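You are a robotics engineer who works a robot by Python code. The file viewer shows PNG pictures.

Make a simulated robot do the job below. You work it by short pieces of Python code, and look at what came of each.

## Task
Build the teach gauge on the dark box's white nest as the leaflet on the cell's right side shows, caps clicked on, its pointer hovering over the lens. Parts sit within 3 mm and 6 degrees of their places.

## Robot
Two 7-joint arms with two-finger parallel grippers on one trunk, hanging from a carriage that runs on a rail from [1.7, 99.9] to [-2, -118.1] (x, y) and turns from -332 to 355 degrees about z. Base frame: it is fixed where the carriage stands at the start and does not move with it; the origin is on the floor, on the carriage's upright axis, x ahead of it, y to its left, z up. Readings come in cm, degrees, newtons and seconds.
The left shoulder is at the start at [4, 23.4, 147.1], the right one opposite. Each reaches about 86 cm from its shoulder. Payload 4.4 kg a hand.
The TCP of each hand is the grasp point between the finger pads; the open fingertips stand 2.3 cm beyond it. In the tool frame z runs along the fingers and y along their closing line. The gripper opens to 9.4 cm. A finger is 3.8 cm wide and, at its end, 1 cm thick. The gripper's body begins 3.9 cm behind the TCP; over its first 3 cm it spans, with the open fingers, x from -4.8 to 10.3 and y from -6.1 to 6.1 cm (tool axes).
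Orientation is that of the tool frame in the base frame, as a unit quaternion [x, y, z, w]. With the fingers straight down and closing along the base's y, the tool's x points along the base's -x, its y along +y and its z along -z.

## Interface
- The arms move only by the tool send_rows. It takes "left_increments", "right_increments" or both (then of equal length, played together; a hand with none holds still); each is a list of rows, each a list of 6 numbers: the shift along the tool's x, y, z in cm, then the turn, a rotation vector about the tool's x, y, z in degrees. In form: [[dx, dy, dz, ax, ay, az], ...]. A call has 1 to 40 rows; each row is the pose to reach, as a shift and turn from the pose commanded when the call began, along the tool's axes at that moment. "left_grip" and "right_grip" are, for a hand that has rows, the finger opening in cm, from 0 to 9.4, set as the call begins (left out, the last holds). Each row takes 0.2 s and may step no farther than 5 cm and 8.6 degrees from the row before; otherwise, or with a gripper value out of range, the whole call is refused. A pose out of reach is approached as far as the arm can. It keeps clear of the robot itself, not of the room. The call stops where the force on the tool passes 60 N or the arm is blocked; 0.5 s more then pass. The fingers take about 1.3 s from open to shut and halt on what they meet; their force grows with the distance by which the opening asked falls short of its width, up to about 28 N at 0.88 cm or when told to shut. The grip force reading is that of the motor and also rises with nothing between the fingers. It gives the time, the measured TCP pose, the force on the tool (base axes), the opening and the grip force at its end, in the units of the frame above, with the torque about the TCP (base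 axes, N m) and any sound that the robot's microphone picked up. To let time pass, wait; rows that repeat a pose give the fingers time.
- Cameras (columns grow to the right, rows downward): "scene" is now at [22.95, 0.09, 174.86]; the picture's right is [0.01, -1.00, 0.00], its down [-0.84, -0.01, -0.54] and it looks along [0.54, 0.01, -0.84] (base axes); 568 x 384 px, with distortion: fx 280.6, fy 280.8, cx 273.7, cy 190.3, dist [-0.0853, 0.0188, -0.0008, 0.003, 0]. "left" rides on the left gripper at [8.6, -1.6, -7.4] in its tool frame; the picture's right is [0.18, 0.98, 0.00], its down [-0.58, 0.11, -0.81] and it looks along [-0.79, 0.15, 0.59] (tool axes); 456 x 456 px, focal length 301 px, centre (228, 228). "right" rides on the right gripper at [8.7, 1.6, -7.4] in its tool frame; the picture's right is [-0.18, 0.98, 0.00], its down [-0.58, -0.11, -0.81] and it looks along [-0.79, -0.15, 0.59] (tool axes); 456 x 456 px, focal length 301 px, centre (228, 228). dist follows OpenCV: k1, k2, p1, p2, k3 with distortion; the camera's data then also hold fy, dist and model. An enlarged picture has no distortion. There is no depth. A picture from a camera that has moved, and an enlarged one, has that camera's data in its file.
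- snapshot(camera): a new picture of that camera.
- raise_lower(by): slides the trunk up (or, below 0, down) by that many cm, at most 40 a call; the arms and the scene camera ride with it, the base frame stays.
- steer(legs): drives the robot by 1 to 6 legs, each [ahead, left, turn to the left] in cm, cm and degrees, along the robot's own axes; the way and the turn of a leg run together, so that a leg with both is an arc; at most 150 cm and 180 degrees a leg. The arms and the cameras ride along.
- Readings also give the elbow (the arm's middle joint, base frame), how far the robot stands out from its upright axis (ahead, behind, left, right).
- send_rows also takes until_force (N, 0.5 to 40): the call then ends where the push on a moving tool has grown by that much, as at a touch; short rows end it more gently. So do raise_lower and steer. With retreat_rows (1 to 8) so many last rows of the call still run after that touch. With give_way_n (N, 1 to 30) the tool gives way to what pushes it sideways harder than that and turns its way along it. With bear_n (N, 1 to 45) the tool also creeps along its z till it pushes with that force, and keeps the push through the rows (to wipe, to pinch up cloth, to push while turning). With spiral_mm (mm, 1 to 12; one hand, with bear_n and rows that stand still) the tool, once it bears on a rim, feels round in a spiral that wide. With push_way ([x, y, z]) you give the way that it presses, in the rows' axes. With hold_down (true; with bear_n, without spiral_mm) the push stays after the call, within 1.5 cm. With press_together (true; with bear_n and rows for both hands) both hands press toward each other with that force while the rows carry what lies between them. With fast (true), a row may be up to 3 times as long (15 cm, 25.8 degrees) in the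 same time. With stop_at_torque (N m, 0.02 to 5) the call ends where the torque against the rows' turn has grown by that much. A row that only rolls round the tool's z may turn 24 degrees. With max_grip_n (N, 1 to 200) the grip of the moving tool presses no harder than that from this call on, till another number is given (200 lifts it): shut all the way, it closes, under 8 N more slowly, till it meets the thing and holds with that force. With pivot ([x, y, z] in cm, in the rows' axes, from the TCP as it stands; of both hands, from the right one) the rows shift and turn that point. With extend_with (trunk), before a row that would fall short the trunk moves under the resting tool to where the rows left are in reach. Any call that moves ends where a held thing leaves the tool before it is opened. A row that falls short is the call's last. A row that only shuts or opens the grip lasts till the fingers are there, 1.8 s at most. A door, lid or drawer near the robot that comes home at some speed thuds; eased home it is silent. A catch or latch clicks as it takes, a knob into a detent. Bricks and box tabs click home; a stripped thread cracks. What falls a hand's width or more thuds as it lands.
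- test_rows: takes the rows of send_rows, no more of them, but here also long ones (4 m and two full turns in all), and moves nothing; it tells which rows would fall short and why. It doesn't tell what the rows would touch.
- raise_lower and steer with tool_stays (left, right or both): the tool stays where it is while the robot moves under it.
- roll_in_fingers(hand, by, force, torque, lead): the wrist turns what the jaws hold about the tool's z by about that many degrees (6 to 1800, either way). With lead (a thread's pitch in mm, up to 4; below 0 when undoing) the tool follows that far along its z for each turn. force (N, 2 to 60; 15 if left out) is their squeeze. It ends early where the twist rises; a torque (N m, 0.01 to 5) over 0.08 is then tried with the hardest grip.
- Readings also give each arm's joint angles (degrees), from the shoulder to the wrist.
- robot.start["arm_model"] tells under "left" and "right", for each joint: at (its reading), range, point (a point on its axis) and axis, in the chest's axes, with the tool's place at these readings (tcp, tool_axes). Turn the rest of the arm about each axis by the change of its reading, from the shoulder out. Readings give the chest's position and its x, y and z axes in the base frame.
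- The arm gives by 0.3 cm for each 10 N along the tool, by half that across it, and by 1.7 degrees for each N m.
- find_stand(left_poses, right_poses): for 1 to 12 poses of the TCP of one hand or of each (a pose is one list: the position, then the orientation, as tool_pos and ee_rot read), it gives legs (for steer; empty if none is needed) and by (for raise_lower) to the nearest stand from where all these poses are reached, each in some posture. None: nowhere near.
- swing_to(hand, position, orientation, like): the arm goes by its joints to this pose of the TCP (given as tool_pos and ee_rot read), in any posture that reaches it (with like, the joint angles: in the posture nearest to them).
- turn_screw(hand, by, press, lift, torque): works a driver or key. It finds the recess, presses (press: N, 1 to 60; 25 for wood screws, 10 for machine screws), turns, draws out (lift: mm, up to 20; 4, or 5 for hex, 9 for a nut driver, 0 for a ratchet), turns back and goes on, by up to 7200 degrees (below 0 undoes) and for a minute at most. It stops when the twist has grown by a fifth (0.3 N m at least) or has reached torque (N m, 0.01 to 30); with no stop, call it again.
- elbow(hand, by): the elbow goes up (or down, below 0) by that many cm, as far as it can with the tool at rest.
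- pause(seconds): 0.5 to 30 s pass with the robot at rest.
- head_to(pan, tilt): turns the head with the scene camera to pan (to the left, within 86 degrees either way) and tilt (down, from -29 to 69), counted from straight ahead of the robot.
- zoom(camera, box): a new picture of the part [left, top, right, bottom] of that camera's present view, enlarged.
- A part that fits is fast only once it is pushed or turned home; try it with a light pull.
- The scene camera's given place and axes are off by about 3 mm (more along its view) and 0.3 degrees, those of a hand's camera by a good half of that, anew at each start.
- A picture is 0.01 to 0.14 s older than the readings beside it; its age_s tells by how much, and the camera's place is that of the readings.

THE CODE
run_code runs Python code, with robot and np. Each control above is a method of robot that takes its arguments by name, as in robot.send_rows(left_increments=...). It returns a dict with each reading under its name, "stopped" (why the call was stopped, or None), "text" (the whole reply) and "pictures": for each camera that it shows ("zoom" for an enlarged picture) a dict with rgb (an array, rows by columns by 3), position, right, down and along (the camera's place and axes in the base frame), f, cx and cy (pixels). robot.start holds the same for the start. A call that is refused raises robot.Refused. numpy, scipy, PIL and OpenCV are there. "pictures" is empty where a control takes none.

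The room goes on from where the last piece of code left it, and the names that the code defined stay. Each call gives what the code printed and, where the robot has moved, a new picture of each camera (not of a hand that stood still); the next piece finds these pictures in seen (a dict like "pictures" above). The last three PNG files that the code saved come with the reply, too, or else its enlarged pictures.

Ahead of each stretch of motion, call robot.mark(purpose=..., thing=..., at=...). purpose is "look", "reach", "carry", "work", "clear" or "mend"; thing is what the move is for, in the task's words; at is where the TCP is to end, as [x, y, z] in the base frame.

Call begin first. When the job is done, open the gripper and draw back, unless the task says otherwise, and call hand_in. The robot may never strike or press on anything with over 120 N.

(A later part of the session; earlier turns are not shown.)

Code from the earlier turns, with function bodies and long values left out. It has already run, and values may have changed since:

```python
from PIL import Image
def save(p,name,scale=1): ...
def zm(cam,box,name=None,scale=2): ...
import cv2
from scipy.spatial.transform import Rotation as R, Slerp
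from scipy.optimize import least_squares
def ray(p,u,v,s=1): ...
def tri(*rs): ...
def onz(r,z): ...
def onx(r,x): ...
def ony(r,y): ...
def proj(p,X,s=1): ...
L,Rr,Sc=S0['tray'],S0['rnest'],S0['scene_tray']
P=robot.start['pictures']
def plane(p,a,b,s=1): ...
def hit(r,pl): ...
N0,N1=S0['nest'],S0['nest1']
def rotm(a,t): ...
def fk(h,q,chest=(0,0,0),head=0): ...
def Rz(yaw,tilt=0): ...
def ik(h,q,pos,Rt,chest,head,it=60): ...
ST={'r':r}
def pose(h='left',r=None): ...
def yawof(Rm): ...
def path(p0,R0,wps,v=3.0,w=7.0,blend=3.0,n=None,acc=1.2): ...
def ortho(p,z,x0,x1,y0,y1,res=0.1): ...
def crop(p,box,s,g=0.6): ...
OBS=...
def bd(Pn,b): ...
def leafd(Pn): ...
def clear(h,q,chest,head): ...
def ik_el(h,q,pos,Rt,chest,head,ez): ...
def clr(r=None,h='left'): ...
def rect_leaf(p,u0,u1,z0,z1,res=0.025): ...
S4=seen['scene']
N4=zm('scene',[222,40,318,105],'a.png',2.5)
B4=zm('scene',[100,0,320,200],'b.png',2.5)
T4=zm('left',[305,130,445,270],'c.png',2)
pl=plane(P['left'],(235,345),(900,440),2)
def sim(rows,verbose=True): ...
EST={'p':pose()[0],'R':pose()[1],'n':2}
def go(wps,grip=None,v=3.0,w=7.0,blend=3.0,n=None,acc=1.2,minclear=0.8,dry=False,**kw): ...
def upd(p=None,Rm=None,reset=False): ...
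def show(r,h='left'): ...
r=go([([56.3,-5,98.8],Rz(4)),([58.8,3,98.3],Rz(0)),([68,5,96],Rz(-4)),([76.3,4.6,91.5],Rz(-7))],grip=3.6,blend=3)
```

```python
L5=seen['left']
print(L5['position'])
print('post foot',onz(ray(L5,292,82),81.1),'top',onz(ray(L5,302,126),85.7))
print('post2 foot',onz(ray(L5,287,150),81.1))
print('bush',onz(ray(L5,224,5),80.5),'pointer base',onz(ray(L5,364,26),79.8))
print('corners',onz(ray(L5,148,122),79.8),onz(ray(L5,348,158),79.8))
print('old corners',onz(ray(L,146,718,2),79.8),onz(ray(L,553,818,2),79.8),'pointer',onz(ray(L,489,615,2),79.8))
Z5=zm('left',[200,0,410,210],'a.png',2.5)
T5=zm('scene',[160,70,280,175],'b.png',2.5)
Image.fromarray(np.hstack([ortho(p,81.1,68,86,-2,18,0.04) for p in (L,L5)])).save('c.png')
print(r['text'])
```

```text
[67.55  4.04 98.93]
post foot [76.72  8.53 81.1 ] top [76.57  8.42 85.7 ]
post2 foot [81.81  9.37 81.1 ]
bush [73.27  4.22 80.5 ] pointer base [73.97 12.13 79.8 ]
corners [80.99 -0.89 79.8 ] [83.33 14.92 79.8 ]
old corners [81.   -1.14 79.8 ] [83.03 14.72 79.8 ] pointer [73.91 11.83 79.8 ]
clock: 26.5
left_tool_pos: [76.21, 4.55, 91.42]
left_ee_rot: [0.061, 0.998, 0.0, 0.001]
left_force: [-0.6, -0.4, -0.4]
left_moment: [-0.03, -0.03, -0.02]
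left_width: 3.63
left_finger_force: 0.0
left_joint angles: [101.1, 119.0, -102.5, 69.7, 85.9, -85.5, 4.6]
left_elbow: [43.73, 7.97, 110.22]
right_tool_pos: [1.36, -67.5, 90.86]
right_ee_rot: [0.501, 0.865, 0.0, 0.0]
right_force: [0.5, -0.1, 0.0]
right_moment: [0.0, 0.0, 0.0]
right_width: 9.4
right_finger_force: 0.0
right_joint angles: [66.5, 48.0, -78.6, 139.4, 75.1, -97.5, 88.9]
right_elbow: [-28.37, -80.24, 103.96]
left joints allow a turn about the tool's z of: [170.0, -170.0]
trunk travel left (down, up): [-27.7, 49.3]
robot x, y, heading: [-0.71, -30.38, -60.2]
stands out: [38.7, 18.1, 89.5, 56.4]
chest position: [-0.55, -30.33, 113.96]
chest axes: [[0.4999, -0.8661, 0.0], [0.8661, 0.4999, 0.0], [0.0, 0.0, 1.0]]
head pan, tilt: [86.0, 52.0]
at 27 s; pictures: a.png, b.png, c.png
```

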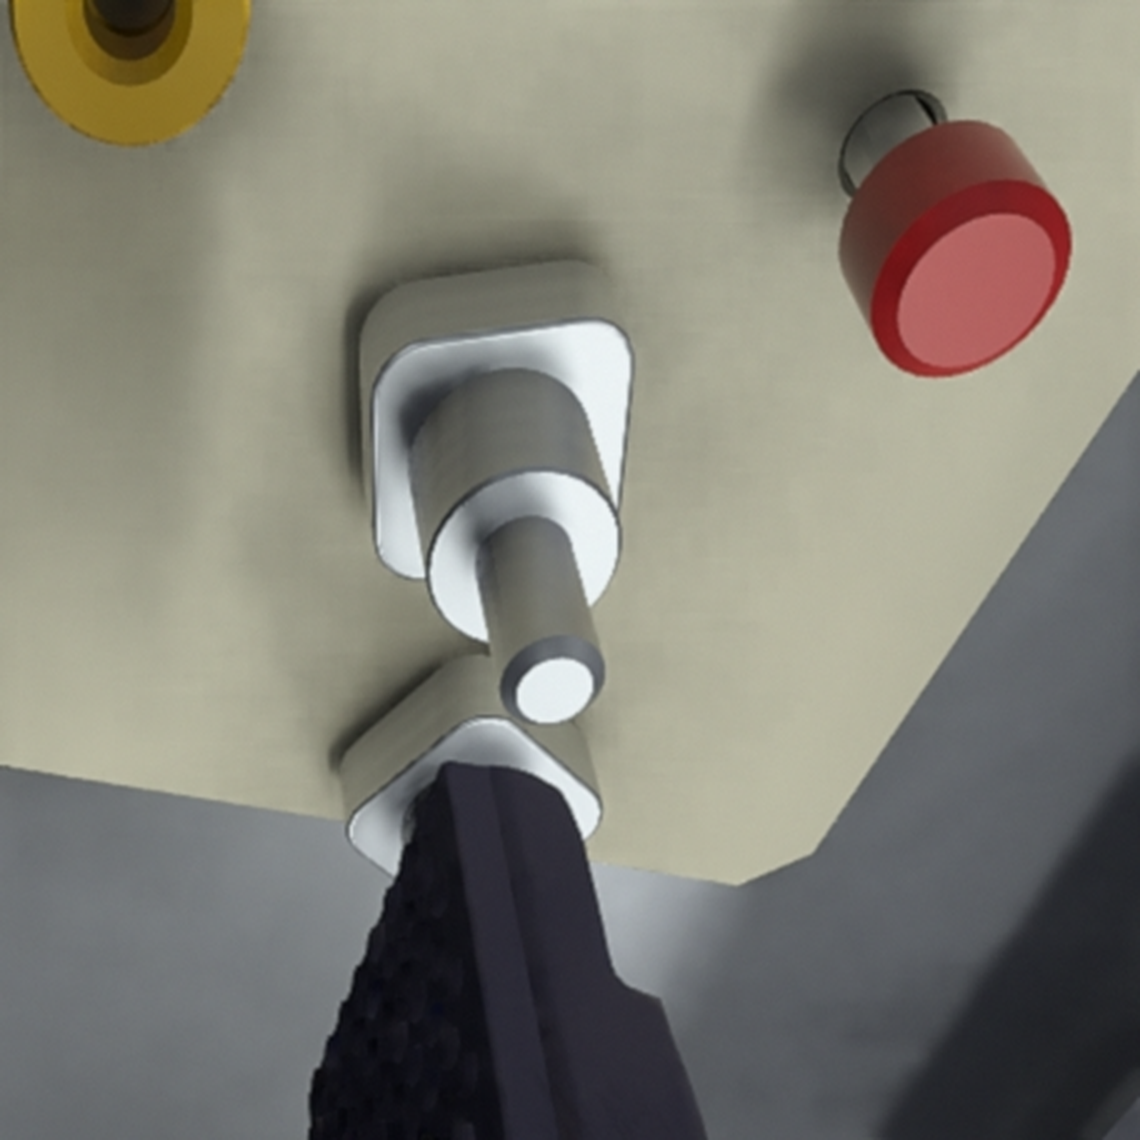

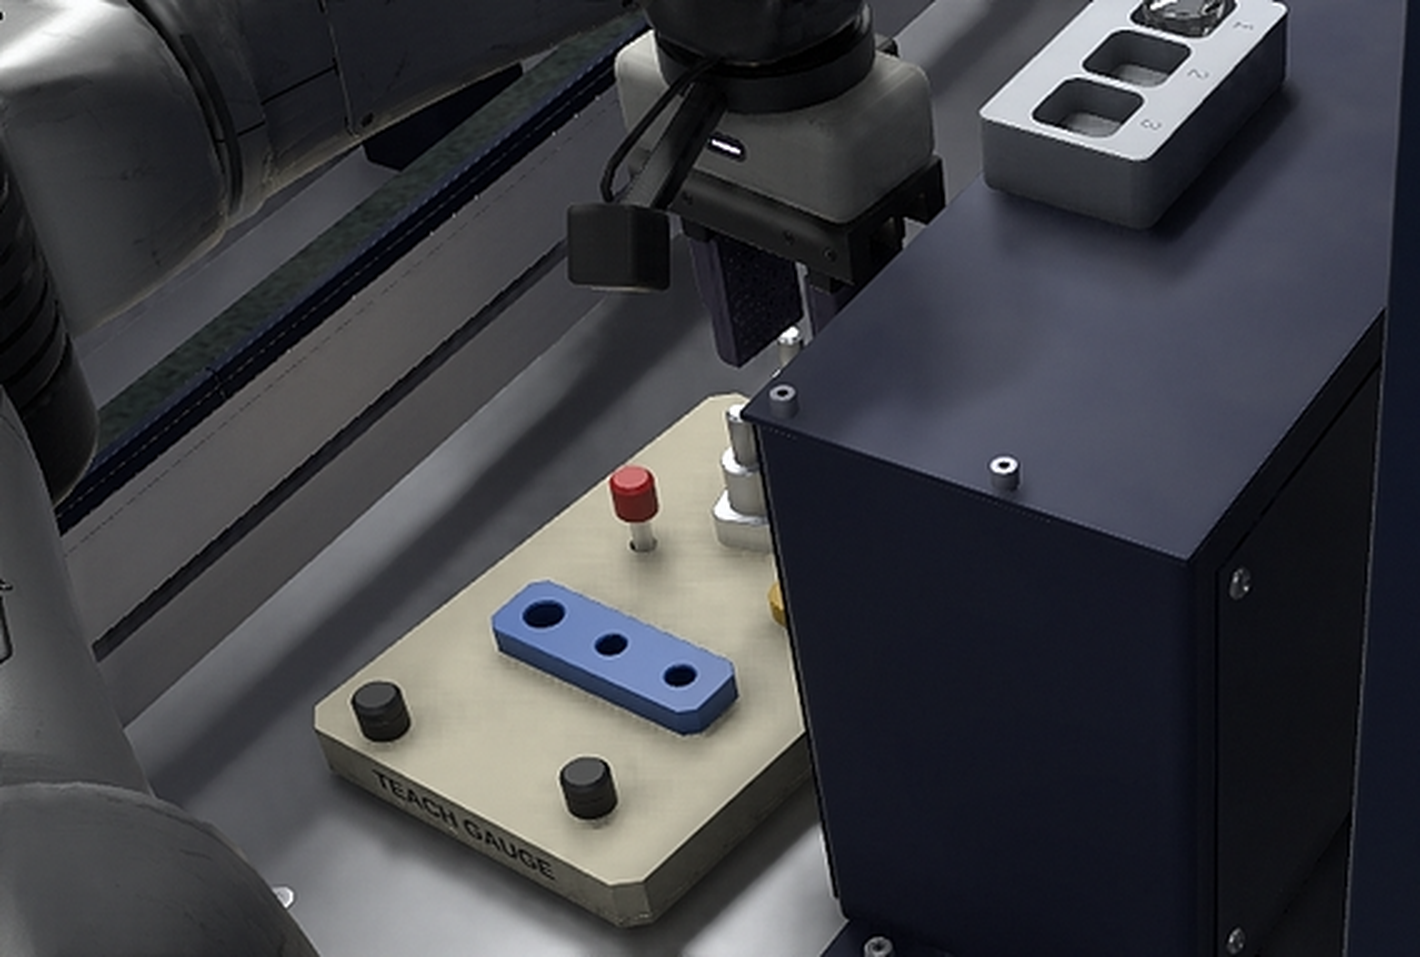

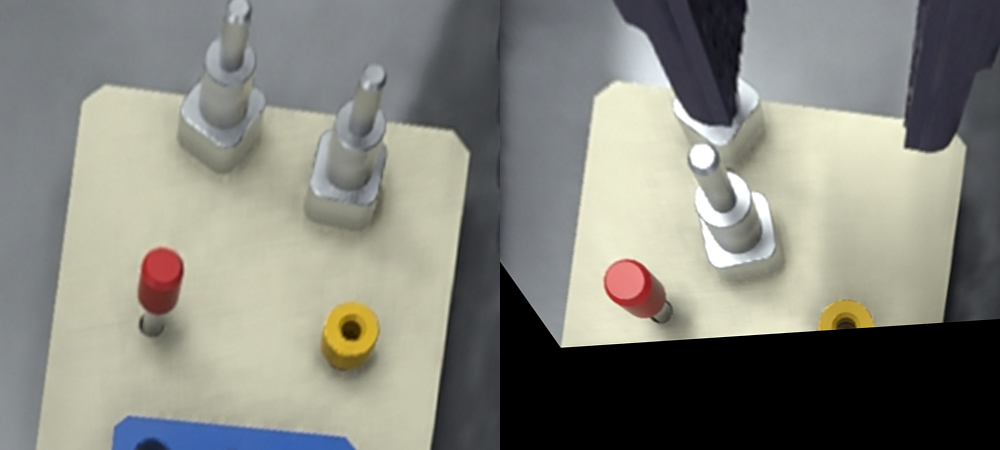

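```python
from scipy.ndimage import map_coordinates, gaussian_filter
def circ(c,rad,a0=0,a1=360,n=48):
    a=np.radians(np.linspace(a0,a1,n));return np.array(c,float)+rad*np.stack([np.cos(a),np.sin(a),0*a],1)
def rsq(c,wd,rc,yaw,wy=None):
    h=np.array([wd/2-rc,(wy or wd)/2-rc]);pts=[]
    cs=[h*[1,1],h*[-1,1],h*[-1,-1],h*[1,-1]]
    for k in range(4):
        for a in np.radians(np.linspace(90*k,90*k+90,5)):pts.append(cs[k]+rc*np.array([np.cos(a),np.sin(a)]))
        e=rc*np.array([np.cos(a),np.sin(a)])
        for t in np.linspace(0,1,12)[1:-1]:pts.append(cs[k]*(1-t)+cs[(k+1)%4]*t+e)
    pts=np.c_[np.array(pts),np.zeros(len(pts))]
    return np.array(c,float)+pts@rotm([0,0,1],np.radians(yaw)).T
def overlay(p,curves,name,s=2.5,pts=None,g=1.0):
    im=np.asarray(p['rgb']);im=(255*(im/255.)**g).astype('uint8')
    im=cv2.resize(im,None,fx=s,fy=s,interpolation=cv2.INTER_CUBIC)
    for C in curves:
        for u,v in np.atleast_2d(proj(p,C,s)):
            if abs(u)<5000 and abs(v)<5000:cv2.circle(im,(int(round(u*8)),int(round(v*8))),10,(0,255,0),-1,cv2.LINE_AA,3)
    if pts is not None:
        for u,v in (pts+0.5)*s-0.5:cv2.circle(im,(int(round(u*8)),int(round(v*8))),10,(255,0,0),-1,cv2.LINE_AA,3)
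    Image.fromarray(im).save(name)
def fit(p,model,x0,wins=(8,5,3,2),mask=None,name=None,thr=3,g=1.0):
    im=gaussian_filter(255*(np.asarray(p['rgb'],float)/255)**g,(0.8,0.8,0));x=np.array(x0,float)
    for wn in wins:
        Cs=model(x);U=[proj(p,C) for C in Cs]
        T=np.vstack([np.gradient(u,axis=0) for u in U]);U=np.vstack(U)
        Nn=np.stack([-T[:,1],T[:,0]],1);Nn/=np.linalg.norm(Nn,axis=1)[:,None]+1e-9
        ts=np.arange(-wn,wn+.01,0.2);Sx=U[:,None]+ts[None,:,None]*Nn[:,None]
        V=np.stack([map_coordinates(im[...,c],[Sx[...,1],Sx[...,0]],order=3,mode='nearest') for c in range(3)],-1)
        G=np.linalg.norm(np.gradient(V,0.2,axis=1),axis=2)/1.73;i=G.argmax(1)
        ok=(G.max(1)>thr)&(i>0)&(i<len(ts)-1)&(U[:,0]>1)&(U[:,1]>1)&(U[:,0]<im.shape[1]-2)&(U[:,1]<im.shape[0]-2)
        if mask is not None:ok&=mask(*((U+.5)*2.5-.5).T)
        E=U+ts[i][:,None]*Nn
        f=lambda x:((proj(p,np.vstack(model(x)))-E)*Nn).sum(1)[ok]
        s=least_squares(f,x,loss='cauchy',f_scale=max(0.5,wn/5));x=s.x
    print('fit',x.round(3).tolist(),'n',ok.sum(),'/',len(ok),'med %.2f'%np.median(abs(s.fun)))
    if name:overlay(p,model(x),name,pts=E[ok],g=g)
    return x
def fitpts(p,model,x0,obs,s=2.5):
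    def f(x):
        Cs=model(x);out=[]
        for k,pts in obs.items():
            U=proj(p,Cs[k],s);A,B=U[:-1],U[1:]
            for q in pts:
                d=B-A;t=np.clip(((q-A)*d).sum(1)/((d*d).sum(1)+1e-9),0,1);e=q-(A+t[:,None]*d);j=np.linalg.norm(e,axis=1).argmin()
                out.append(np.linalg.norm(e[j])*np.sign(d[j,0]*e[j,1]-d[j,1]*e[j,0]))
        return np.r_[out,1e-3*(x-np.array(x0))]
    sol=least_squares(f,np.array(x0,float));print('fitpts',sol.x.round(3).tolist(),'rms %.2f'%np.sqrt(np.mean(sol.fun**2)));return sol.x
ZT=79.8
def mpost(x):
    px,py,yaw,wd,rc,h1,r2,h2,r3,h3=x
    return [rsq([px,py,ZT+h1],wd,rc,yaw),circ([px,py,ZT+h2],r2),circ([px,py,ZT+h3],r3),rsq([px,py,ZT],wd,rc,yaw)[18:44],circ([px,py,ZT+h1],r2,130,280,20)]
x=fitpts(Z5,mpost,[76.7,8.5,11,2.7,0.6,1.3,0.9,3.3,0.35,5.7],{0:[(420,342),(500,329),(580,318),(373,400),(374,470),(376,540),(633,370),(627,440),(621,500),(412,578),(385,360),(622,332)],1:[(428,570),(470,489),(540,472),(600,494),(620,540),(595,603),(480,640),(440,610)],2:[(516,695),(593,685),(555,657),(552,723)],3:[(420,280),(560,261),(361,350),(362,440)],4:[(515,368),(570,390),(420,425)]})
x=fit(Z5,mpost,x,wins=(3,2),name='a.png')
print('tray z',tri(ray(L,146,718,2),ray(L5,148,122)),tri(ray(Z5,814,853,2.5),ray(L,553,818,2),ray(T5,706,395,2.5)),tri(ray(Z5,893,145,2.5),ray(L,489,615,2),ray(T5,642,544,2.5)))
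print('pointer top',tri(ray(Z5,976,290,2.5),ray(L,477,667,2),ray(T5,631,478,2.5)))
```

```text
fitpts [76.834, 8.53, 11.361, 2.793, 0.603, 1.325, 0.983, 3.378, 0.368, 5.607] rms 1.12
fit [76.791, 8.507, 11.507, 2.702, 0.56, 1.423, 0.96, 3.468, 0.359, 5.673] n 170 / 202 med 0.16
tray z (array([80.4 , -0.8 , 80.57]), [0.11, 0.11]) (array([82.6 , 14.82, 80.05]), [0.32, 0.18, 0.49]) (array([73.74, 12.05, 79.75]), [0.27, 0.28, 0.45])
pointer top (array([73.76, 11.96, 82.93]), [0.28, 0.23, 0.41])
at 27 s; pictures: a.png
```

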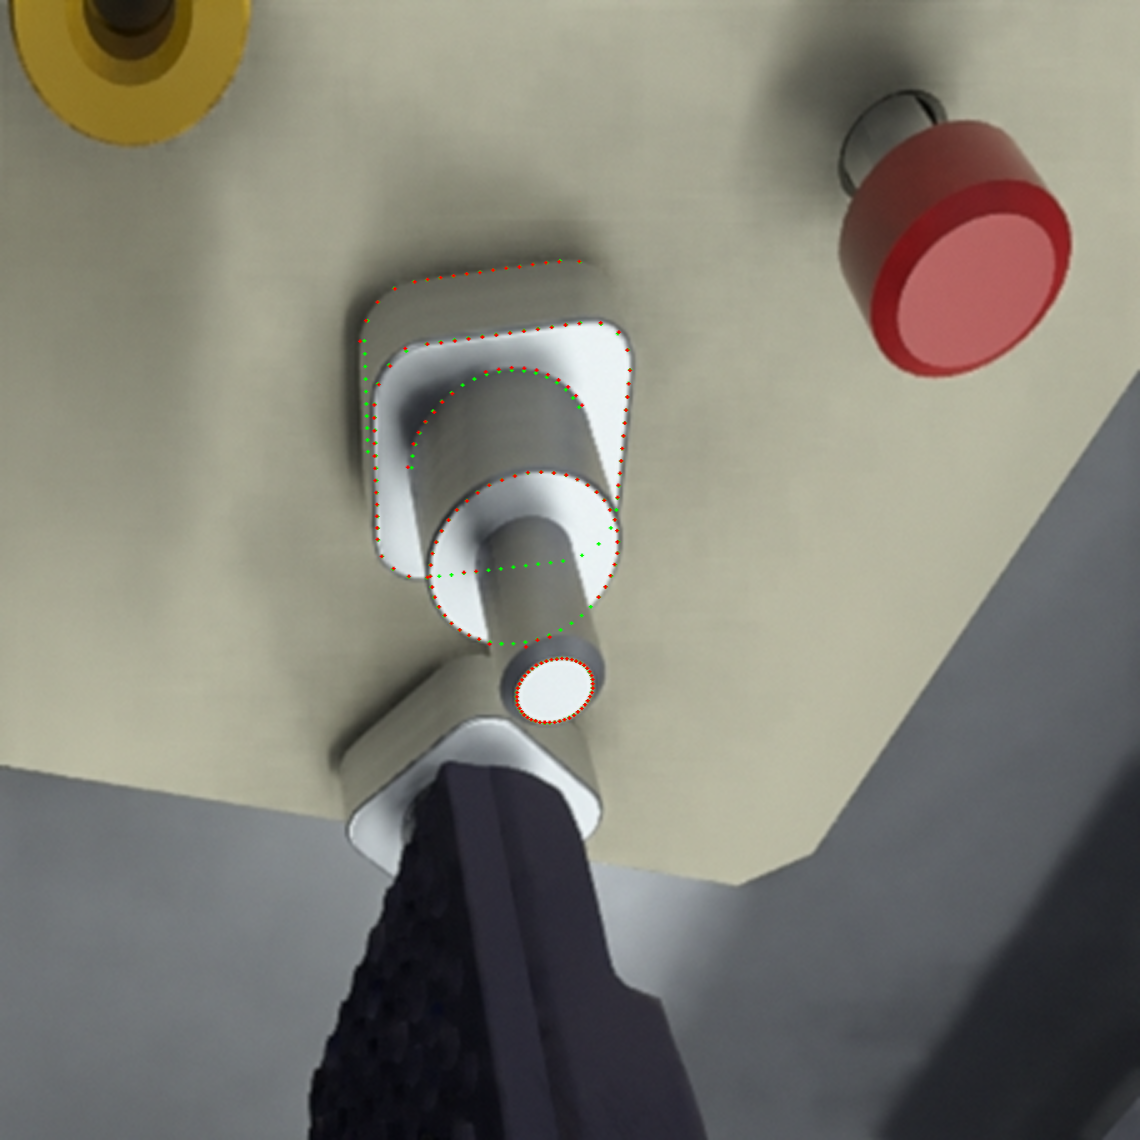

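```python
POST=x.copy()
def toolcam(p,r=None):
    p0,R0=pose('left',r);q=dict(p);q['position']=R0.T@(p['position']-p0)
    for k in('right','down','along'):q[k]=R0.T@p[k]
    return q
F5=zm('left',[135,90,335,290],None);F5t=toolcam(F5)
print(F5t['position'],F5t['right'],F5t['along'])
overlay(F5t,[[[xx,yy,2.3] for xx in np.arange(-1.5,1.6,0.5) for yy in(-1.815,1.815)]],'a.png',g=0.6)
```

```text
[ 8.52 -1.56 -7.53] [ 0.19  0.98 -0.  ] [-0.79  0.15  0.59]
at 27 s; pictures: a.png
```

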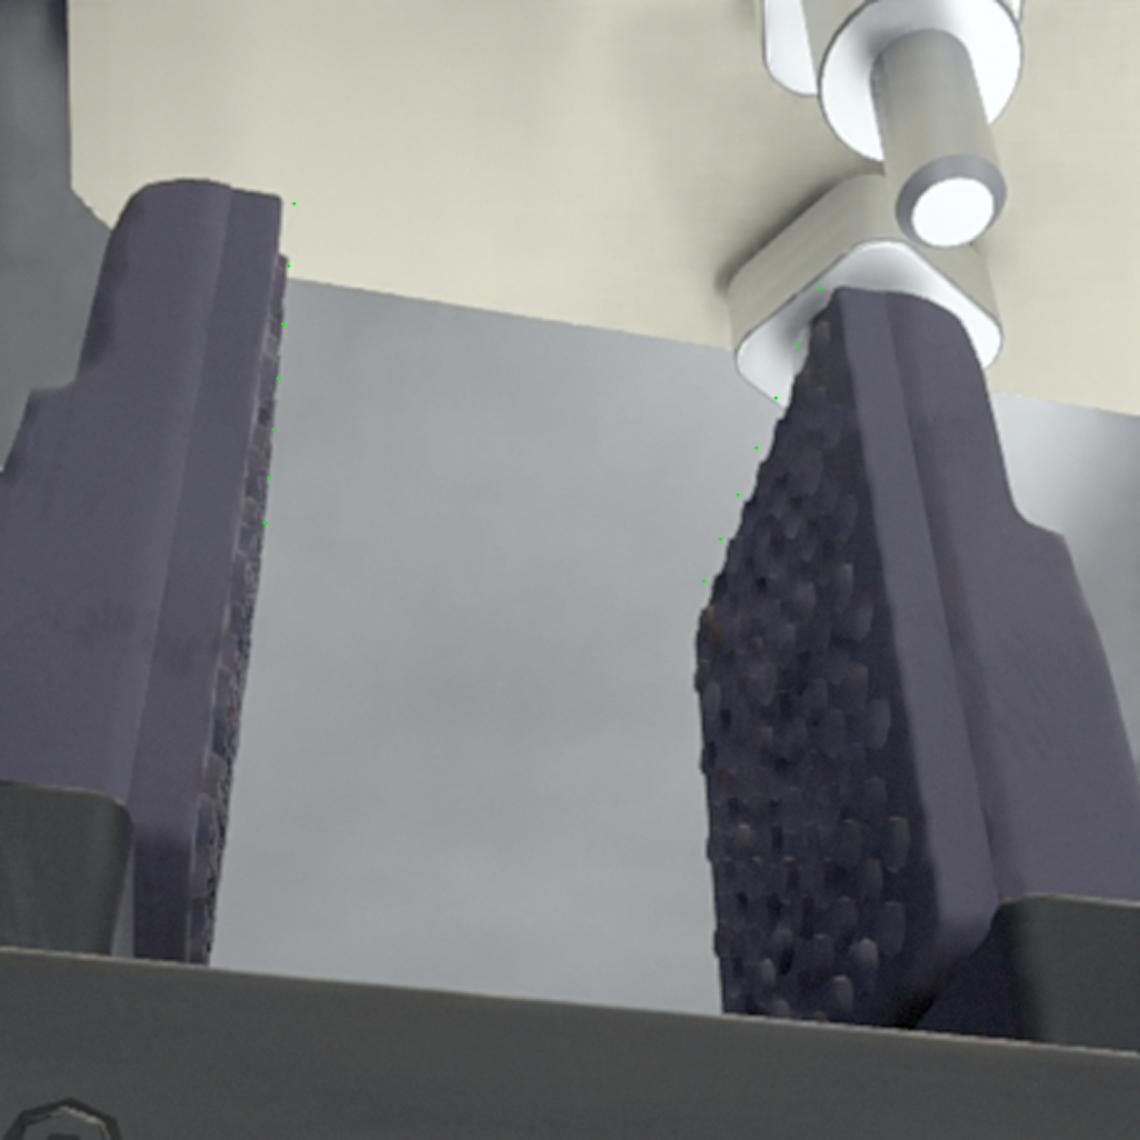

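```python
CAMT=np.array([8.6,-1.6,-7.4])
def camtcp(p):
    Rm=EST['R'];return p['position']-Rm@CAMT
def zat(cam,X,half,name=None,s=2.5):
    p=robot.snapshot(camera=cam)['pictures'][cam];u,v=proj(p,X)
    H,W=p['rgb'].shape[:2];hx=half*W/H
    u=np.clip(u,hx,W-hx);v=np.clip(v,half,H-half)
    return zm(cam,[int(round(u-hx)),int(round(v-half)),int(round(u+hx)),int(round(v+half))],name,s)
r=go([([76.8,8.5,89.3],Rz(11.5))],grip=3.0)
Z6=zat('left',[76.8,8.5,83],70);print(camtcp(Z6))
x6=fit(Z6,lambda x:mpost(np.r_[x[:3],POST[3:]]),POST[:3],wins=(12,8,4,2))
x6=fit(Z6,lambda x:[c+[0,0,x[3]] for c in mpost(np.r_[x[:3],POST[3:]])],np.r_[x6,0],wins=(4,2),name='a.png')
```

```text
sim 5 rows; end q [ 103.  119. -106.   61.   87.  -83.   16.] elb [ 44.3   7.6 109.6] err 0.00 {'box': 5.9, 'beam': 6.6, 'cable': 7.3}
t 28.1 stop None | pos [76.74  8.59 89.26] yaw 11.4 lean [-0.22 -0.14] w 3.03 gf 0.0 F [0.1, -0.4, 0.3] M [-0.01, 0.03, -0.02] 
    q [103.0, 118.0, -106.5, 60.6, 87.3, -82.8, 15.0] elb [44.41, 7.48, 109.73] chest [-0.55, -30.33, 113.96]
    est [76.78  8.53 89.29] {'beam': 7.1, 'box': 7.5, 'cable': 7.9}
[76.7   8.44 89.33]
fit [76.595, 8.425, 11.098] n 157 / 202 med 0.66
fit [76.648, 8.446, 11.283, -0.085] n 160 / 202 med 0.35
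at 28 s; pictures: scene, left, a.png
```

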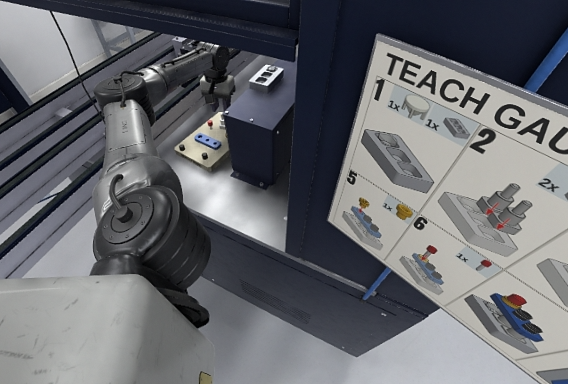

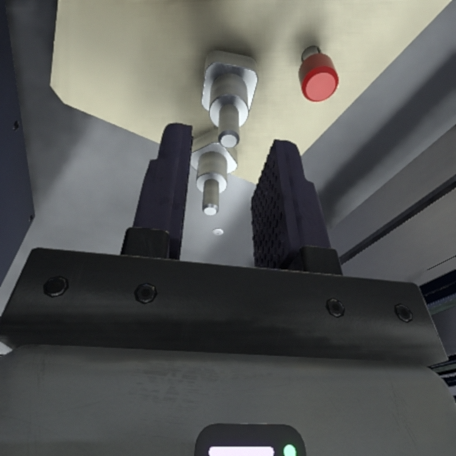

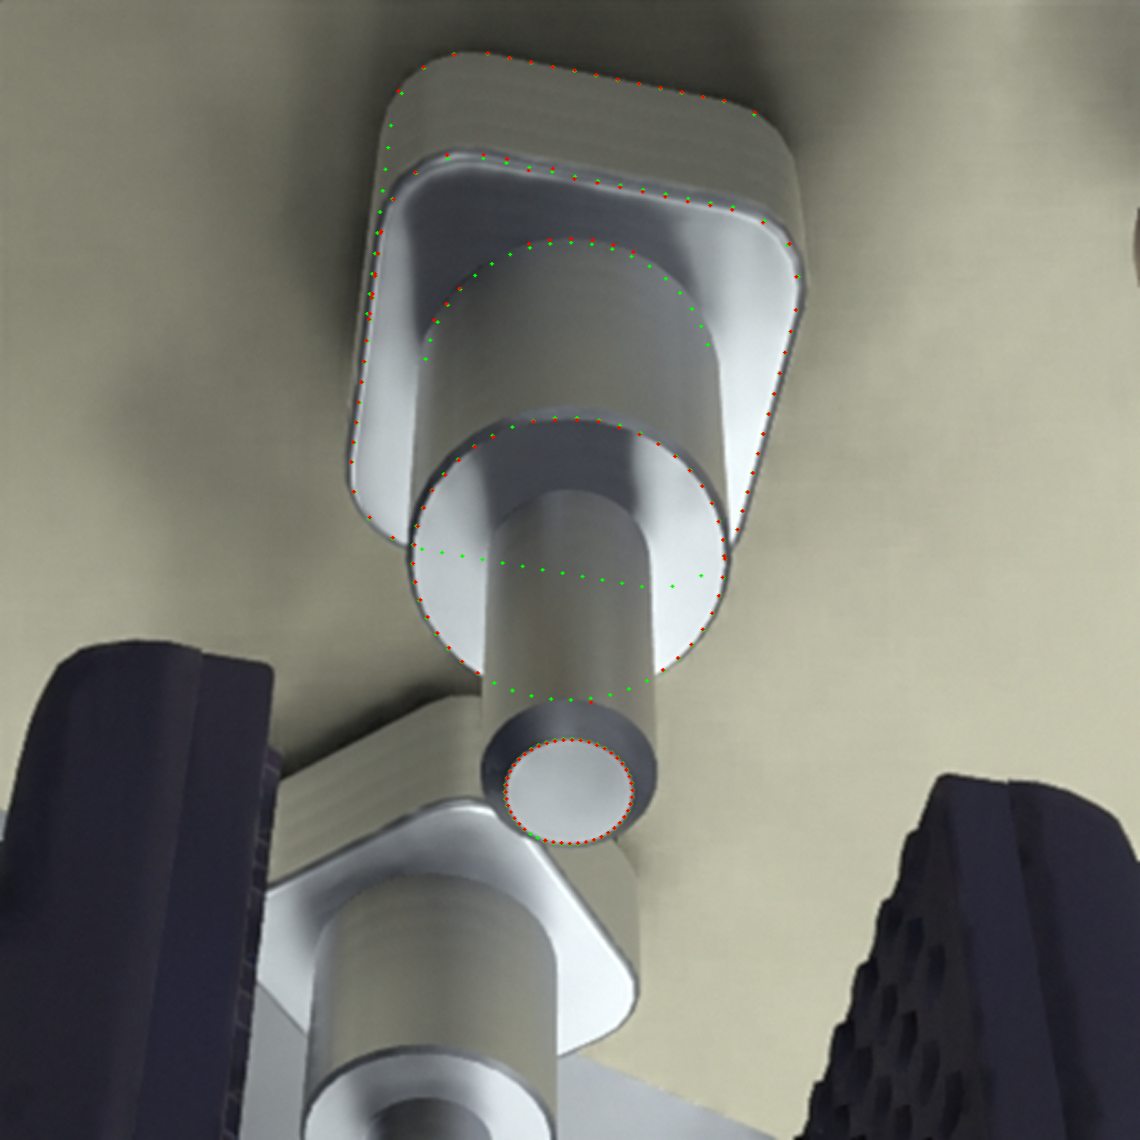

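```python
CS=[toolcam(P['left'],robot.start),F5t,toolcam(Z6)]
def addcam(p=None):
    if p is not None:CS.append(toolcam(p))
    pos=np.mean([c['position'] for c in CS],0)
    Rc=R.from_matrix([np.stack([c['right'],c['down'],c['along']],1) for c in CS]).mean().as_matrix()
    return pos,Rc
cp,CAMR=addcam();print(cp,CAMR.round(4).tolist())
def ecam(p,p0=None,R0=None):
    p0=EST['p'] if p0 is None else p0;R0=EST['R'] if R0 is None else R0
    q=dict(p);q['position']=p0+R0@CAMT;M=R0@CAMR
    q['right'],q['down'],q['along']=M[:,0],M[:,1],M[:,2];return q
def hcam(p): return ecam(p,np.zeros(3),Rz(0))   # hand frame: x ahead, y left, z up, origin TCP
# second post and pointer from this view
Z6b=ecam(zat('left',[81.7,9.3,83],60))
x2=fit(Z6b,lambda x:[c+[0,0,-0.1] for c in mpost(np.r_[x[:3],POST[3:]])[:3]],[81.75,9.35,-33],wins=(16,10,5,2),name='b.png')
r=go([([76.76,8.53,83.72],Rz(11.4))],v=2.0,acc=0.7)
def grip(wd,n=1,**kw):
    r=robot.send_rows(left_increments=[[0]*6]*n,left_grip=wd,**kw);ST['r']=r;show(r);return r
Z7=zat('left',[76.8,8.5,83],90);addcam(Z7)
def mpostH(x):
    Rm=R.from_rotvec([x[4],x[5],0],degrees=True).as_matrix() if len(x)>4 else np.eye(3)
    return [(c-[0,0,ZT])@Rm.T+x[:3] for c in mpost(np.r_[0,0,x[3],POST[3:]])]
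xa=fit(hcam(Z7),mpostH,[0,0,-4.02,0],wins=(10,6,3,2))
if abs(xa[1])<0.15 and r['stopped'] is None:
    r=grip(0,max_grip_n=22)
    Z8=zat('left',[76.8,8.5,83],90)
    xb=fit(hcam(Z8),mpostH,xa,wins=(10,6,3,2),name='a.png')
```

```text
[ 8.64 -1.65 -7.46] [[0.1857, -0.5812, -0.7923], [0.9826, 0.1098, 0.1497], [-0.0, -0.8063, 0.5915]]
fit [81.792, 9.459, -37.939] n 126 / 156 med 0.29
sim 5 rows; end q [ 109.  117. -118.   57.   89.  -76.   13.] elb [ 45.1   6.7 107.8] err 0.00 {'beam': 7.3, 'box': 6.2, 'cable': 7.9}
t 29.5 stop None | pos [76.91  8.58 83.53] yaw 11.4 lean [-0.23 -0.02] w 3.03 gf 0.0 F [-0.3, 0.2, -0.8] M [0.01, 0.02, -0.04] 
    q [109.1, 116.6, -118.8, 56.1, 89.4, -75.9, 13.1] elb [45.17, 6.42, 108.18] chest [-0.56, -30.33, 113.96]
    est [76.81  8.54 83.66] {'box': 6.1, 'beam': 9.0, 'cable': 9.1}
fit [-0.077, -0.014, -3.942, -0.098] n 133 / 202 med 0.35
t 30.5 stop None | pos [76.94  8.56 83.55] yaw 11.5 lean [0.22 0.14] w 1.91 gf 22.1 F [0.6, 0.1, -0.2] M [0.01, -0.02, -0.03] 
    q [108.9, 116.8, -118.6, 56.6, 89.1, -75.5, 13.4] elb [45.1, 6.65, 107.88] chest [-0.55, -30.33, 113.96]
    {'left_mean force': [0.05, 0.01, 0.12], 'right_mean force': [-0.19, 0.18, -0.16]}
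fit [-0.134, -0.047, -3.938, 0.146] n 107 / 202 med 0.40
at 31 s; pictures: scene, left, b.png, a.png
```

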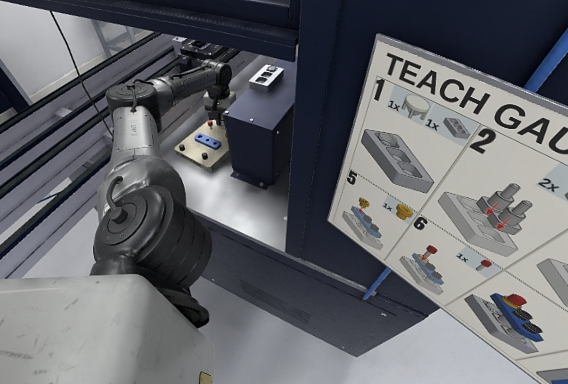

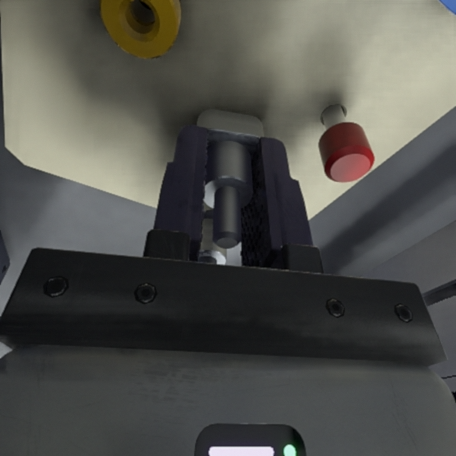

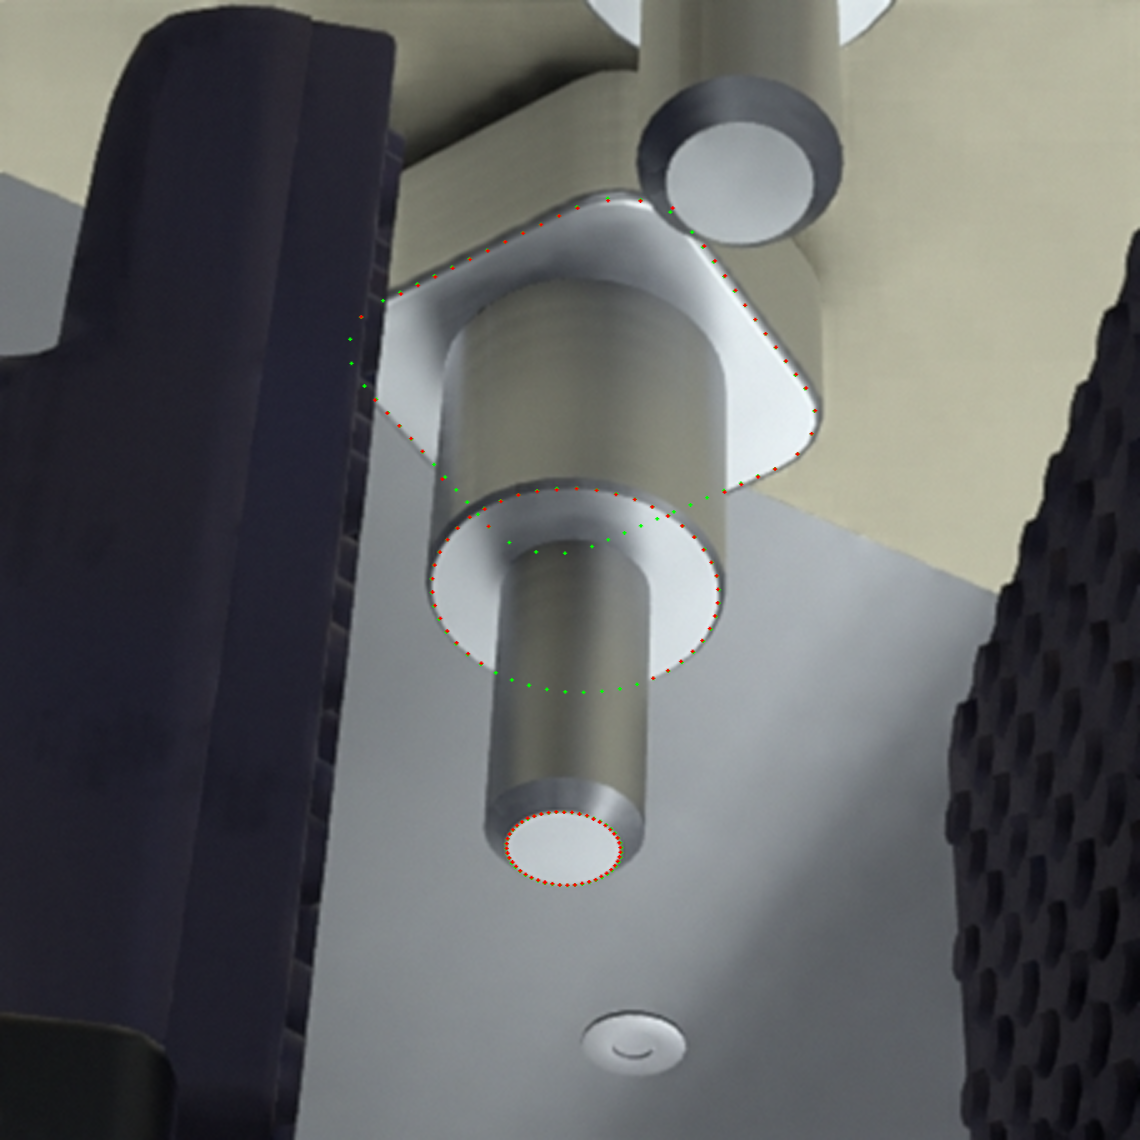

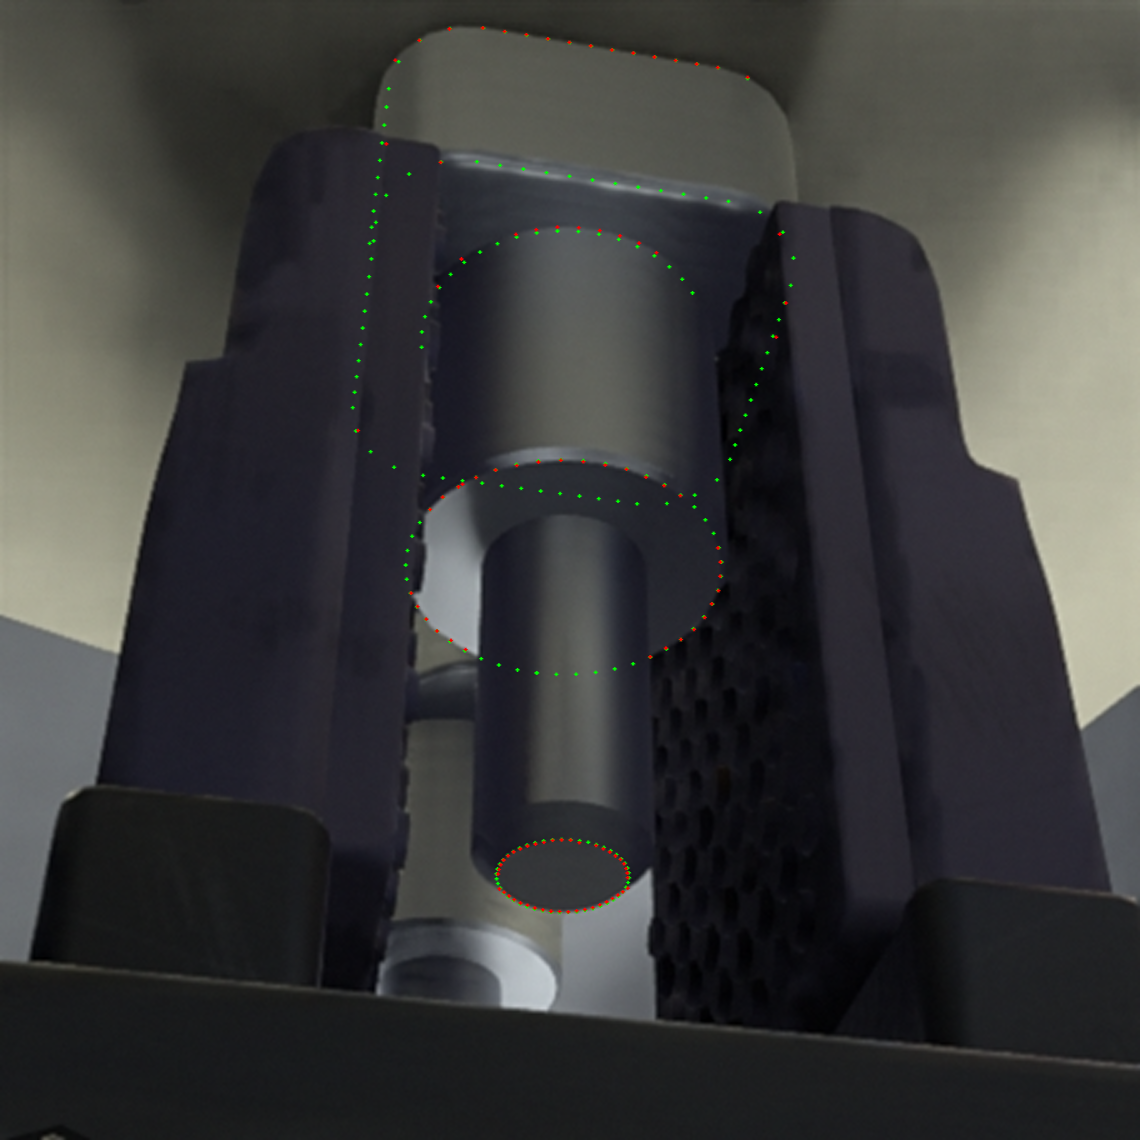

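```python
x6h=fit(hcam(Z6),mpostH,[-0.05,0,-9.6,0],wins=(10,6,3,2))
BU8=ecam(zat('left',[73.2,4.2,80.5],60));PT8=ecam(zat('left',[73.85,12.05,81.8],60))
robot.mark(purpose='carry',thing='first post',at=[79.9,-6.6,104.1])
r=go([([76.8,8.3,89],Rz(11)),([77.6,3,107.8],Rz(2)),([79.8,-6.6,107.8],Rz(-1))],blend=[3,6])
Z9=zm('left',[100,0,330,230],'a.png',2.5);addcam(Z9)
N9=zat('scene',[79.5,-6.6,103],32,'b.png')
```

```text
fit [0.003, 0.061, -9.635, -0.023] n 161 / 202 med 0.35
sim 14 rows; end q [  89.  107.  -72.   71.   84. -106.   22.] elb [ 49.8   2.9 115. ] err 0.00 {'box': 6.2, 'beam': 1.9, 'cable': 7.5, 'glass': 7.6}
t 33.9 stop None | pos [ 79.77  -6.57 107.55] yaw -0.8 lean [0.23 0.23] w 1.91 gf 22.1 F [0.2, -0.5, -0.3] M [-0.01, 0.02, -0.01] 
    q [81.9, 107.2, -68.6, 70.6, 87.3, -103.5, 22.7] elb [49.5, 3.16, 116.42] chest [-0.5, -30.42, 114.04]
    est [ 79.79  -6.59 107.72] {'beam': 0.5, 'glass': 6.2, 'cable': 12.4}
at 34 s; pictures: scene, left, a.png, b.png
```

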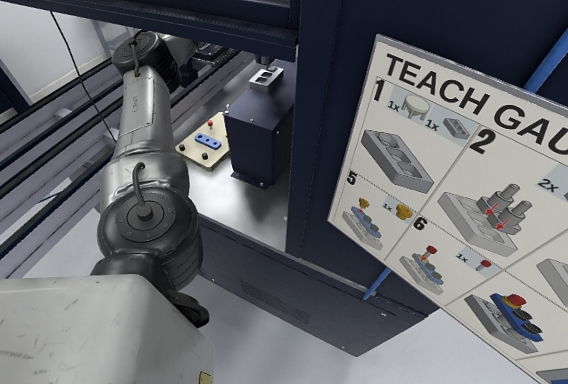

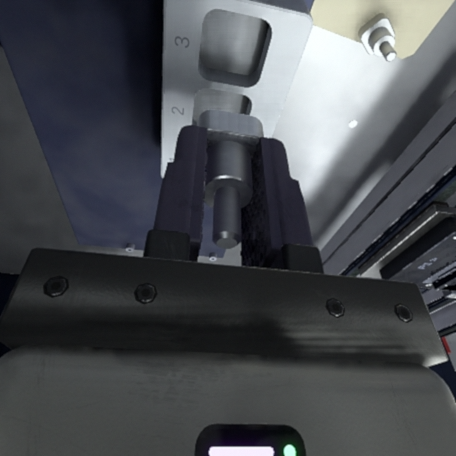

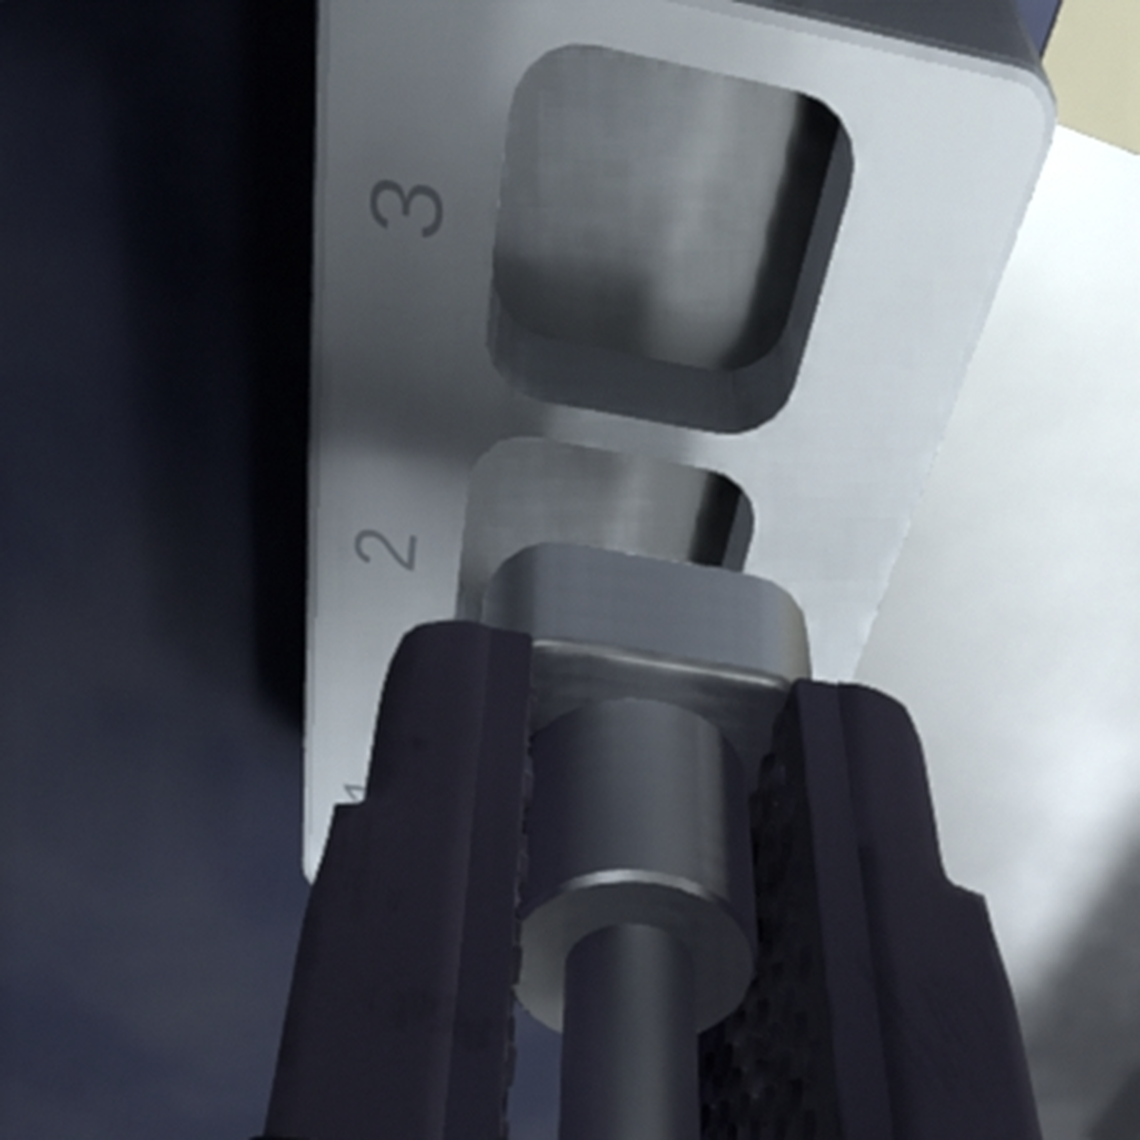

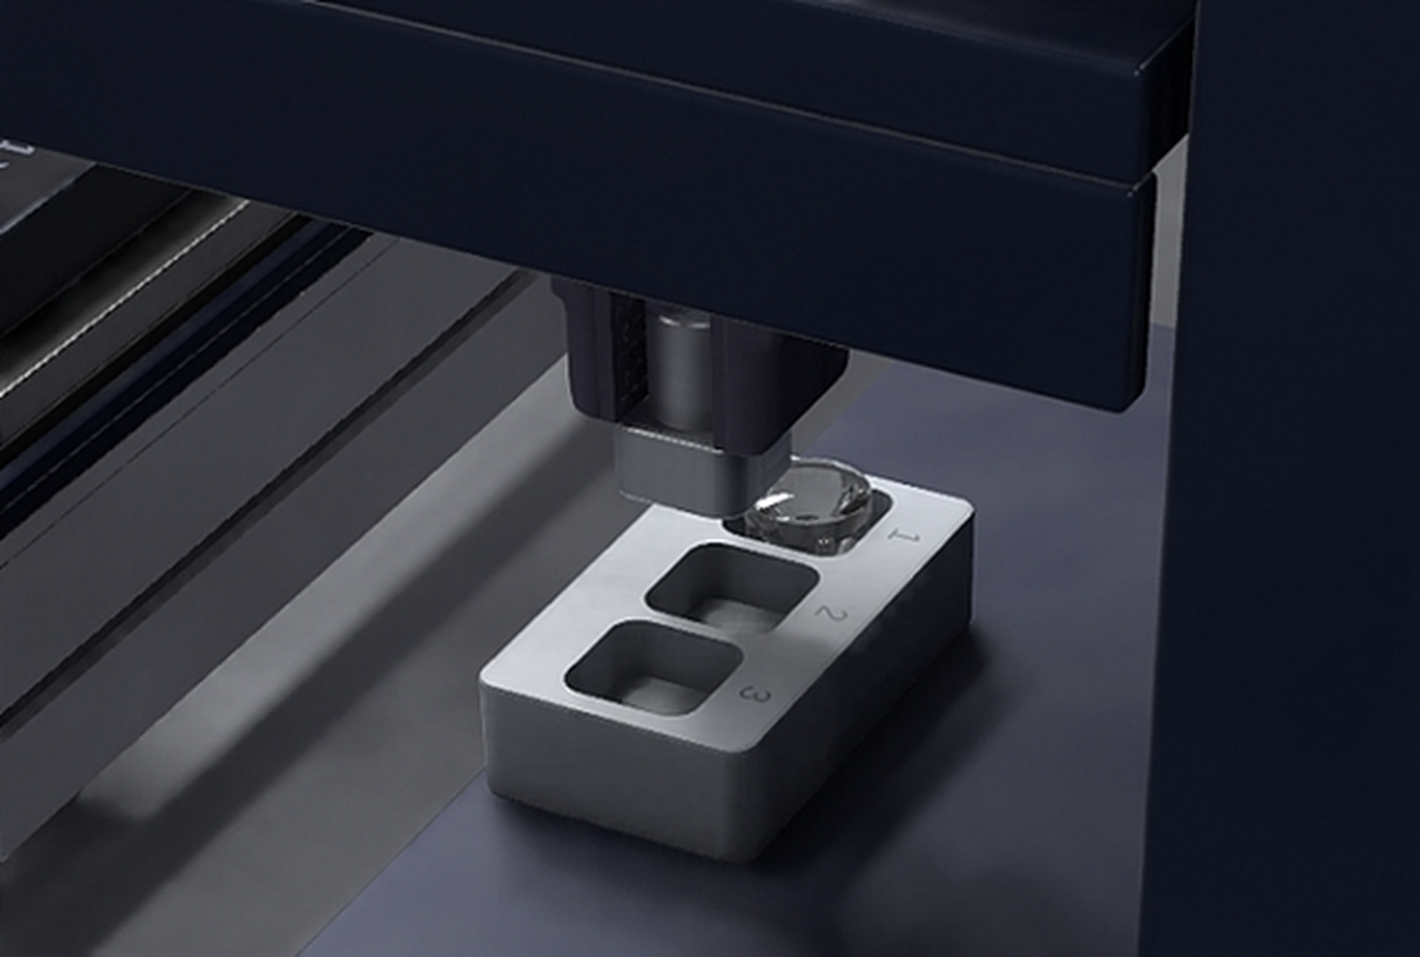

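```python
def mnest(x,which=(0,1),floor=True):
    c=np.array(x[:3]);yaw,wd,rc,dp=x[3:7];u=rotm([0,0,1],np.radians(yaw))[:,0]
    out=[rsq(c+(k-1)*3.2*u,wd,rc,yaw) for k in which]
    if floor:out.append(rsq(c-3.2*u-[0,0,dp],wd,rc,yaw)[46:])
    return out
H9=hcam(Z9)
xn=fitpts(H9,mnest,[0,-0.3,-6.5,0,2.86,0.65,1.1],{0:[(620,49),(700,68),(790,89),(848,200),(825,290),(800,385),(690,429),(570,404),(489,320),(510,120),(845,130),(770,422)],1:[(600,448),(690,467),(748,550),(461,560)],2:[(690,369),(610,352)]})
xn=fit(H9,mnest,xn,wins=(3,2),mask=lambda u,v:(v<520+(u-480)*0.15)|((u<475)&(v<610)),name='a.png',thr=1.5)
xp=fit(H9,mpostH,xb,wins=(4,2),thr=1.5,mask=lambda u,v:(u>535)&(u<770)|(v<610))
# scene camera
xs=fit(N9,lambda x:mnest(np.r_[x[:2],101.2,x[2:]]),[79.6,-6.8,-1,2.86,0.65,1.1],wins=(8,5,3,2))
xs=fit(N9,lambda x:mnest(np.r_[x[:3],xs[2],x[3:]]),np.r_[xs[:2],101.2,xs[3:]],wins=(3,2))
E9=zat('scene',r['left_elbow'],45,'b.png')
o=fk('left',r['left_joint angles'],r['chest position'],r['robot x, y, heading'][2]);print(o[0],o[2][3],o[3][3])
overlay(E9,[[np.array(r['left_elbow'])-o[3][3]*t for t in range(0,9)]],'b.png',g=0.6)
```

```text
fitpts [0.324, -0.294, -6.176, -0.515, 2.841, 0.622, 1.132] rms 1.10
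fit [0.331, -0.3, -6.195, -0.184, 2.843, 0.608, 1.182] n 100 / 134 med 0.16
fit [-0.151, -0.057, -3.913, 0.433] n 63 / 202 med 0.37
fit [79.488, -6.887, -0.908, 2.854, 0.605, 1.199] n 125 / 134 med 0.06
fit [79.118, -7.085, 101.44, 2.836, 0.6, 1.186] n 125 / 134 med 0.03
[ 79.93  -6.86 107.71] [ 49.61   2.96 116.34] [ 0.2  -0.13 -0.97]
at 34 s; pictures: a.png, b.png
```

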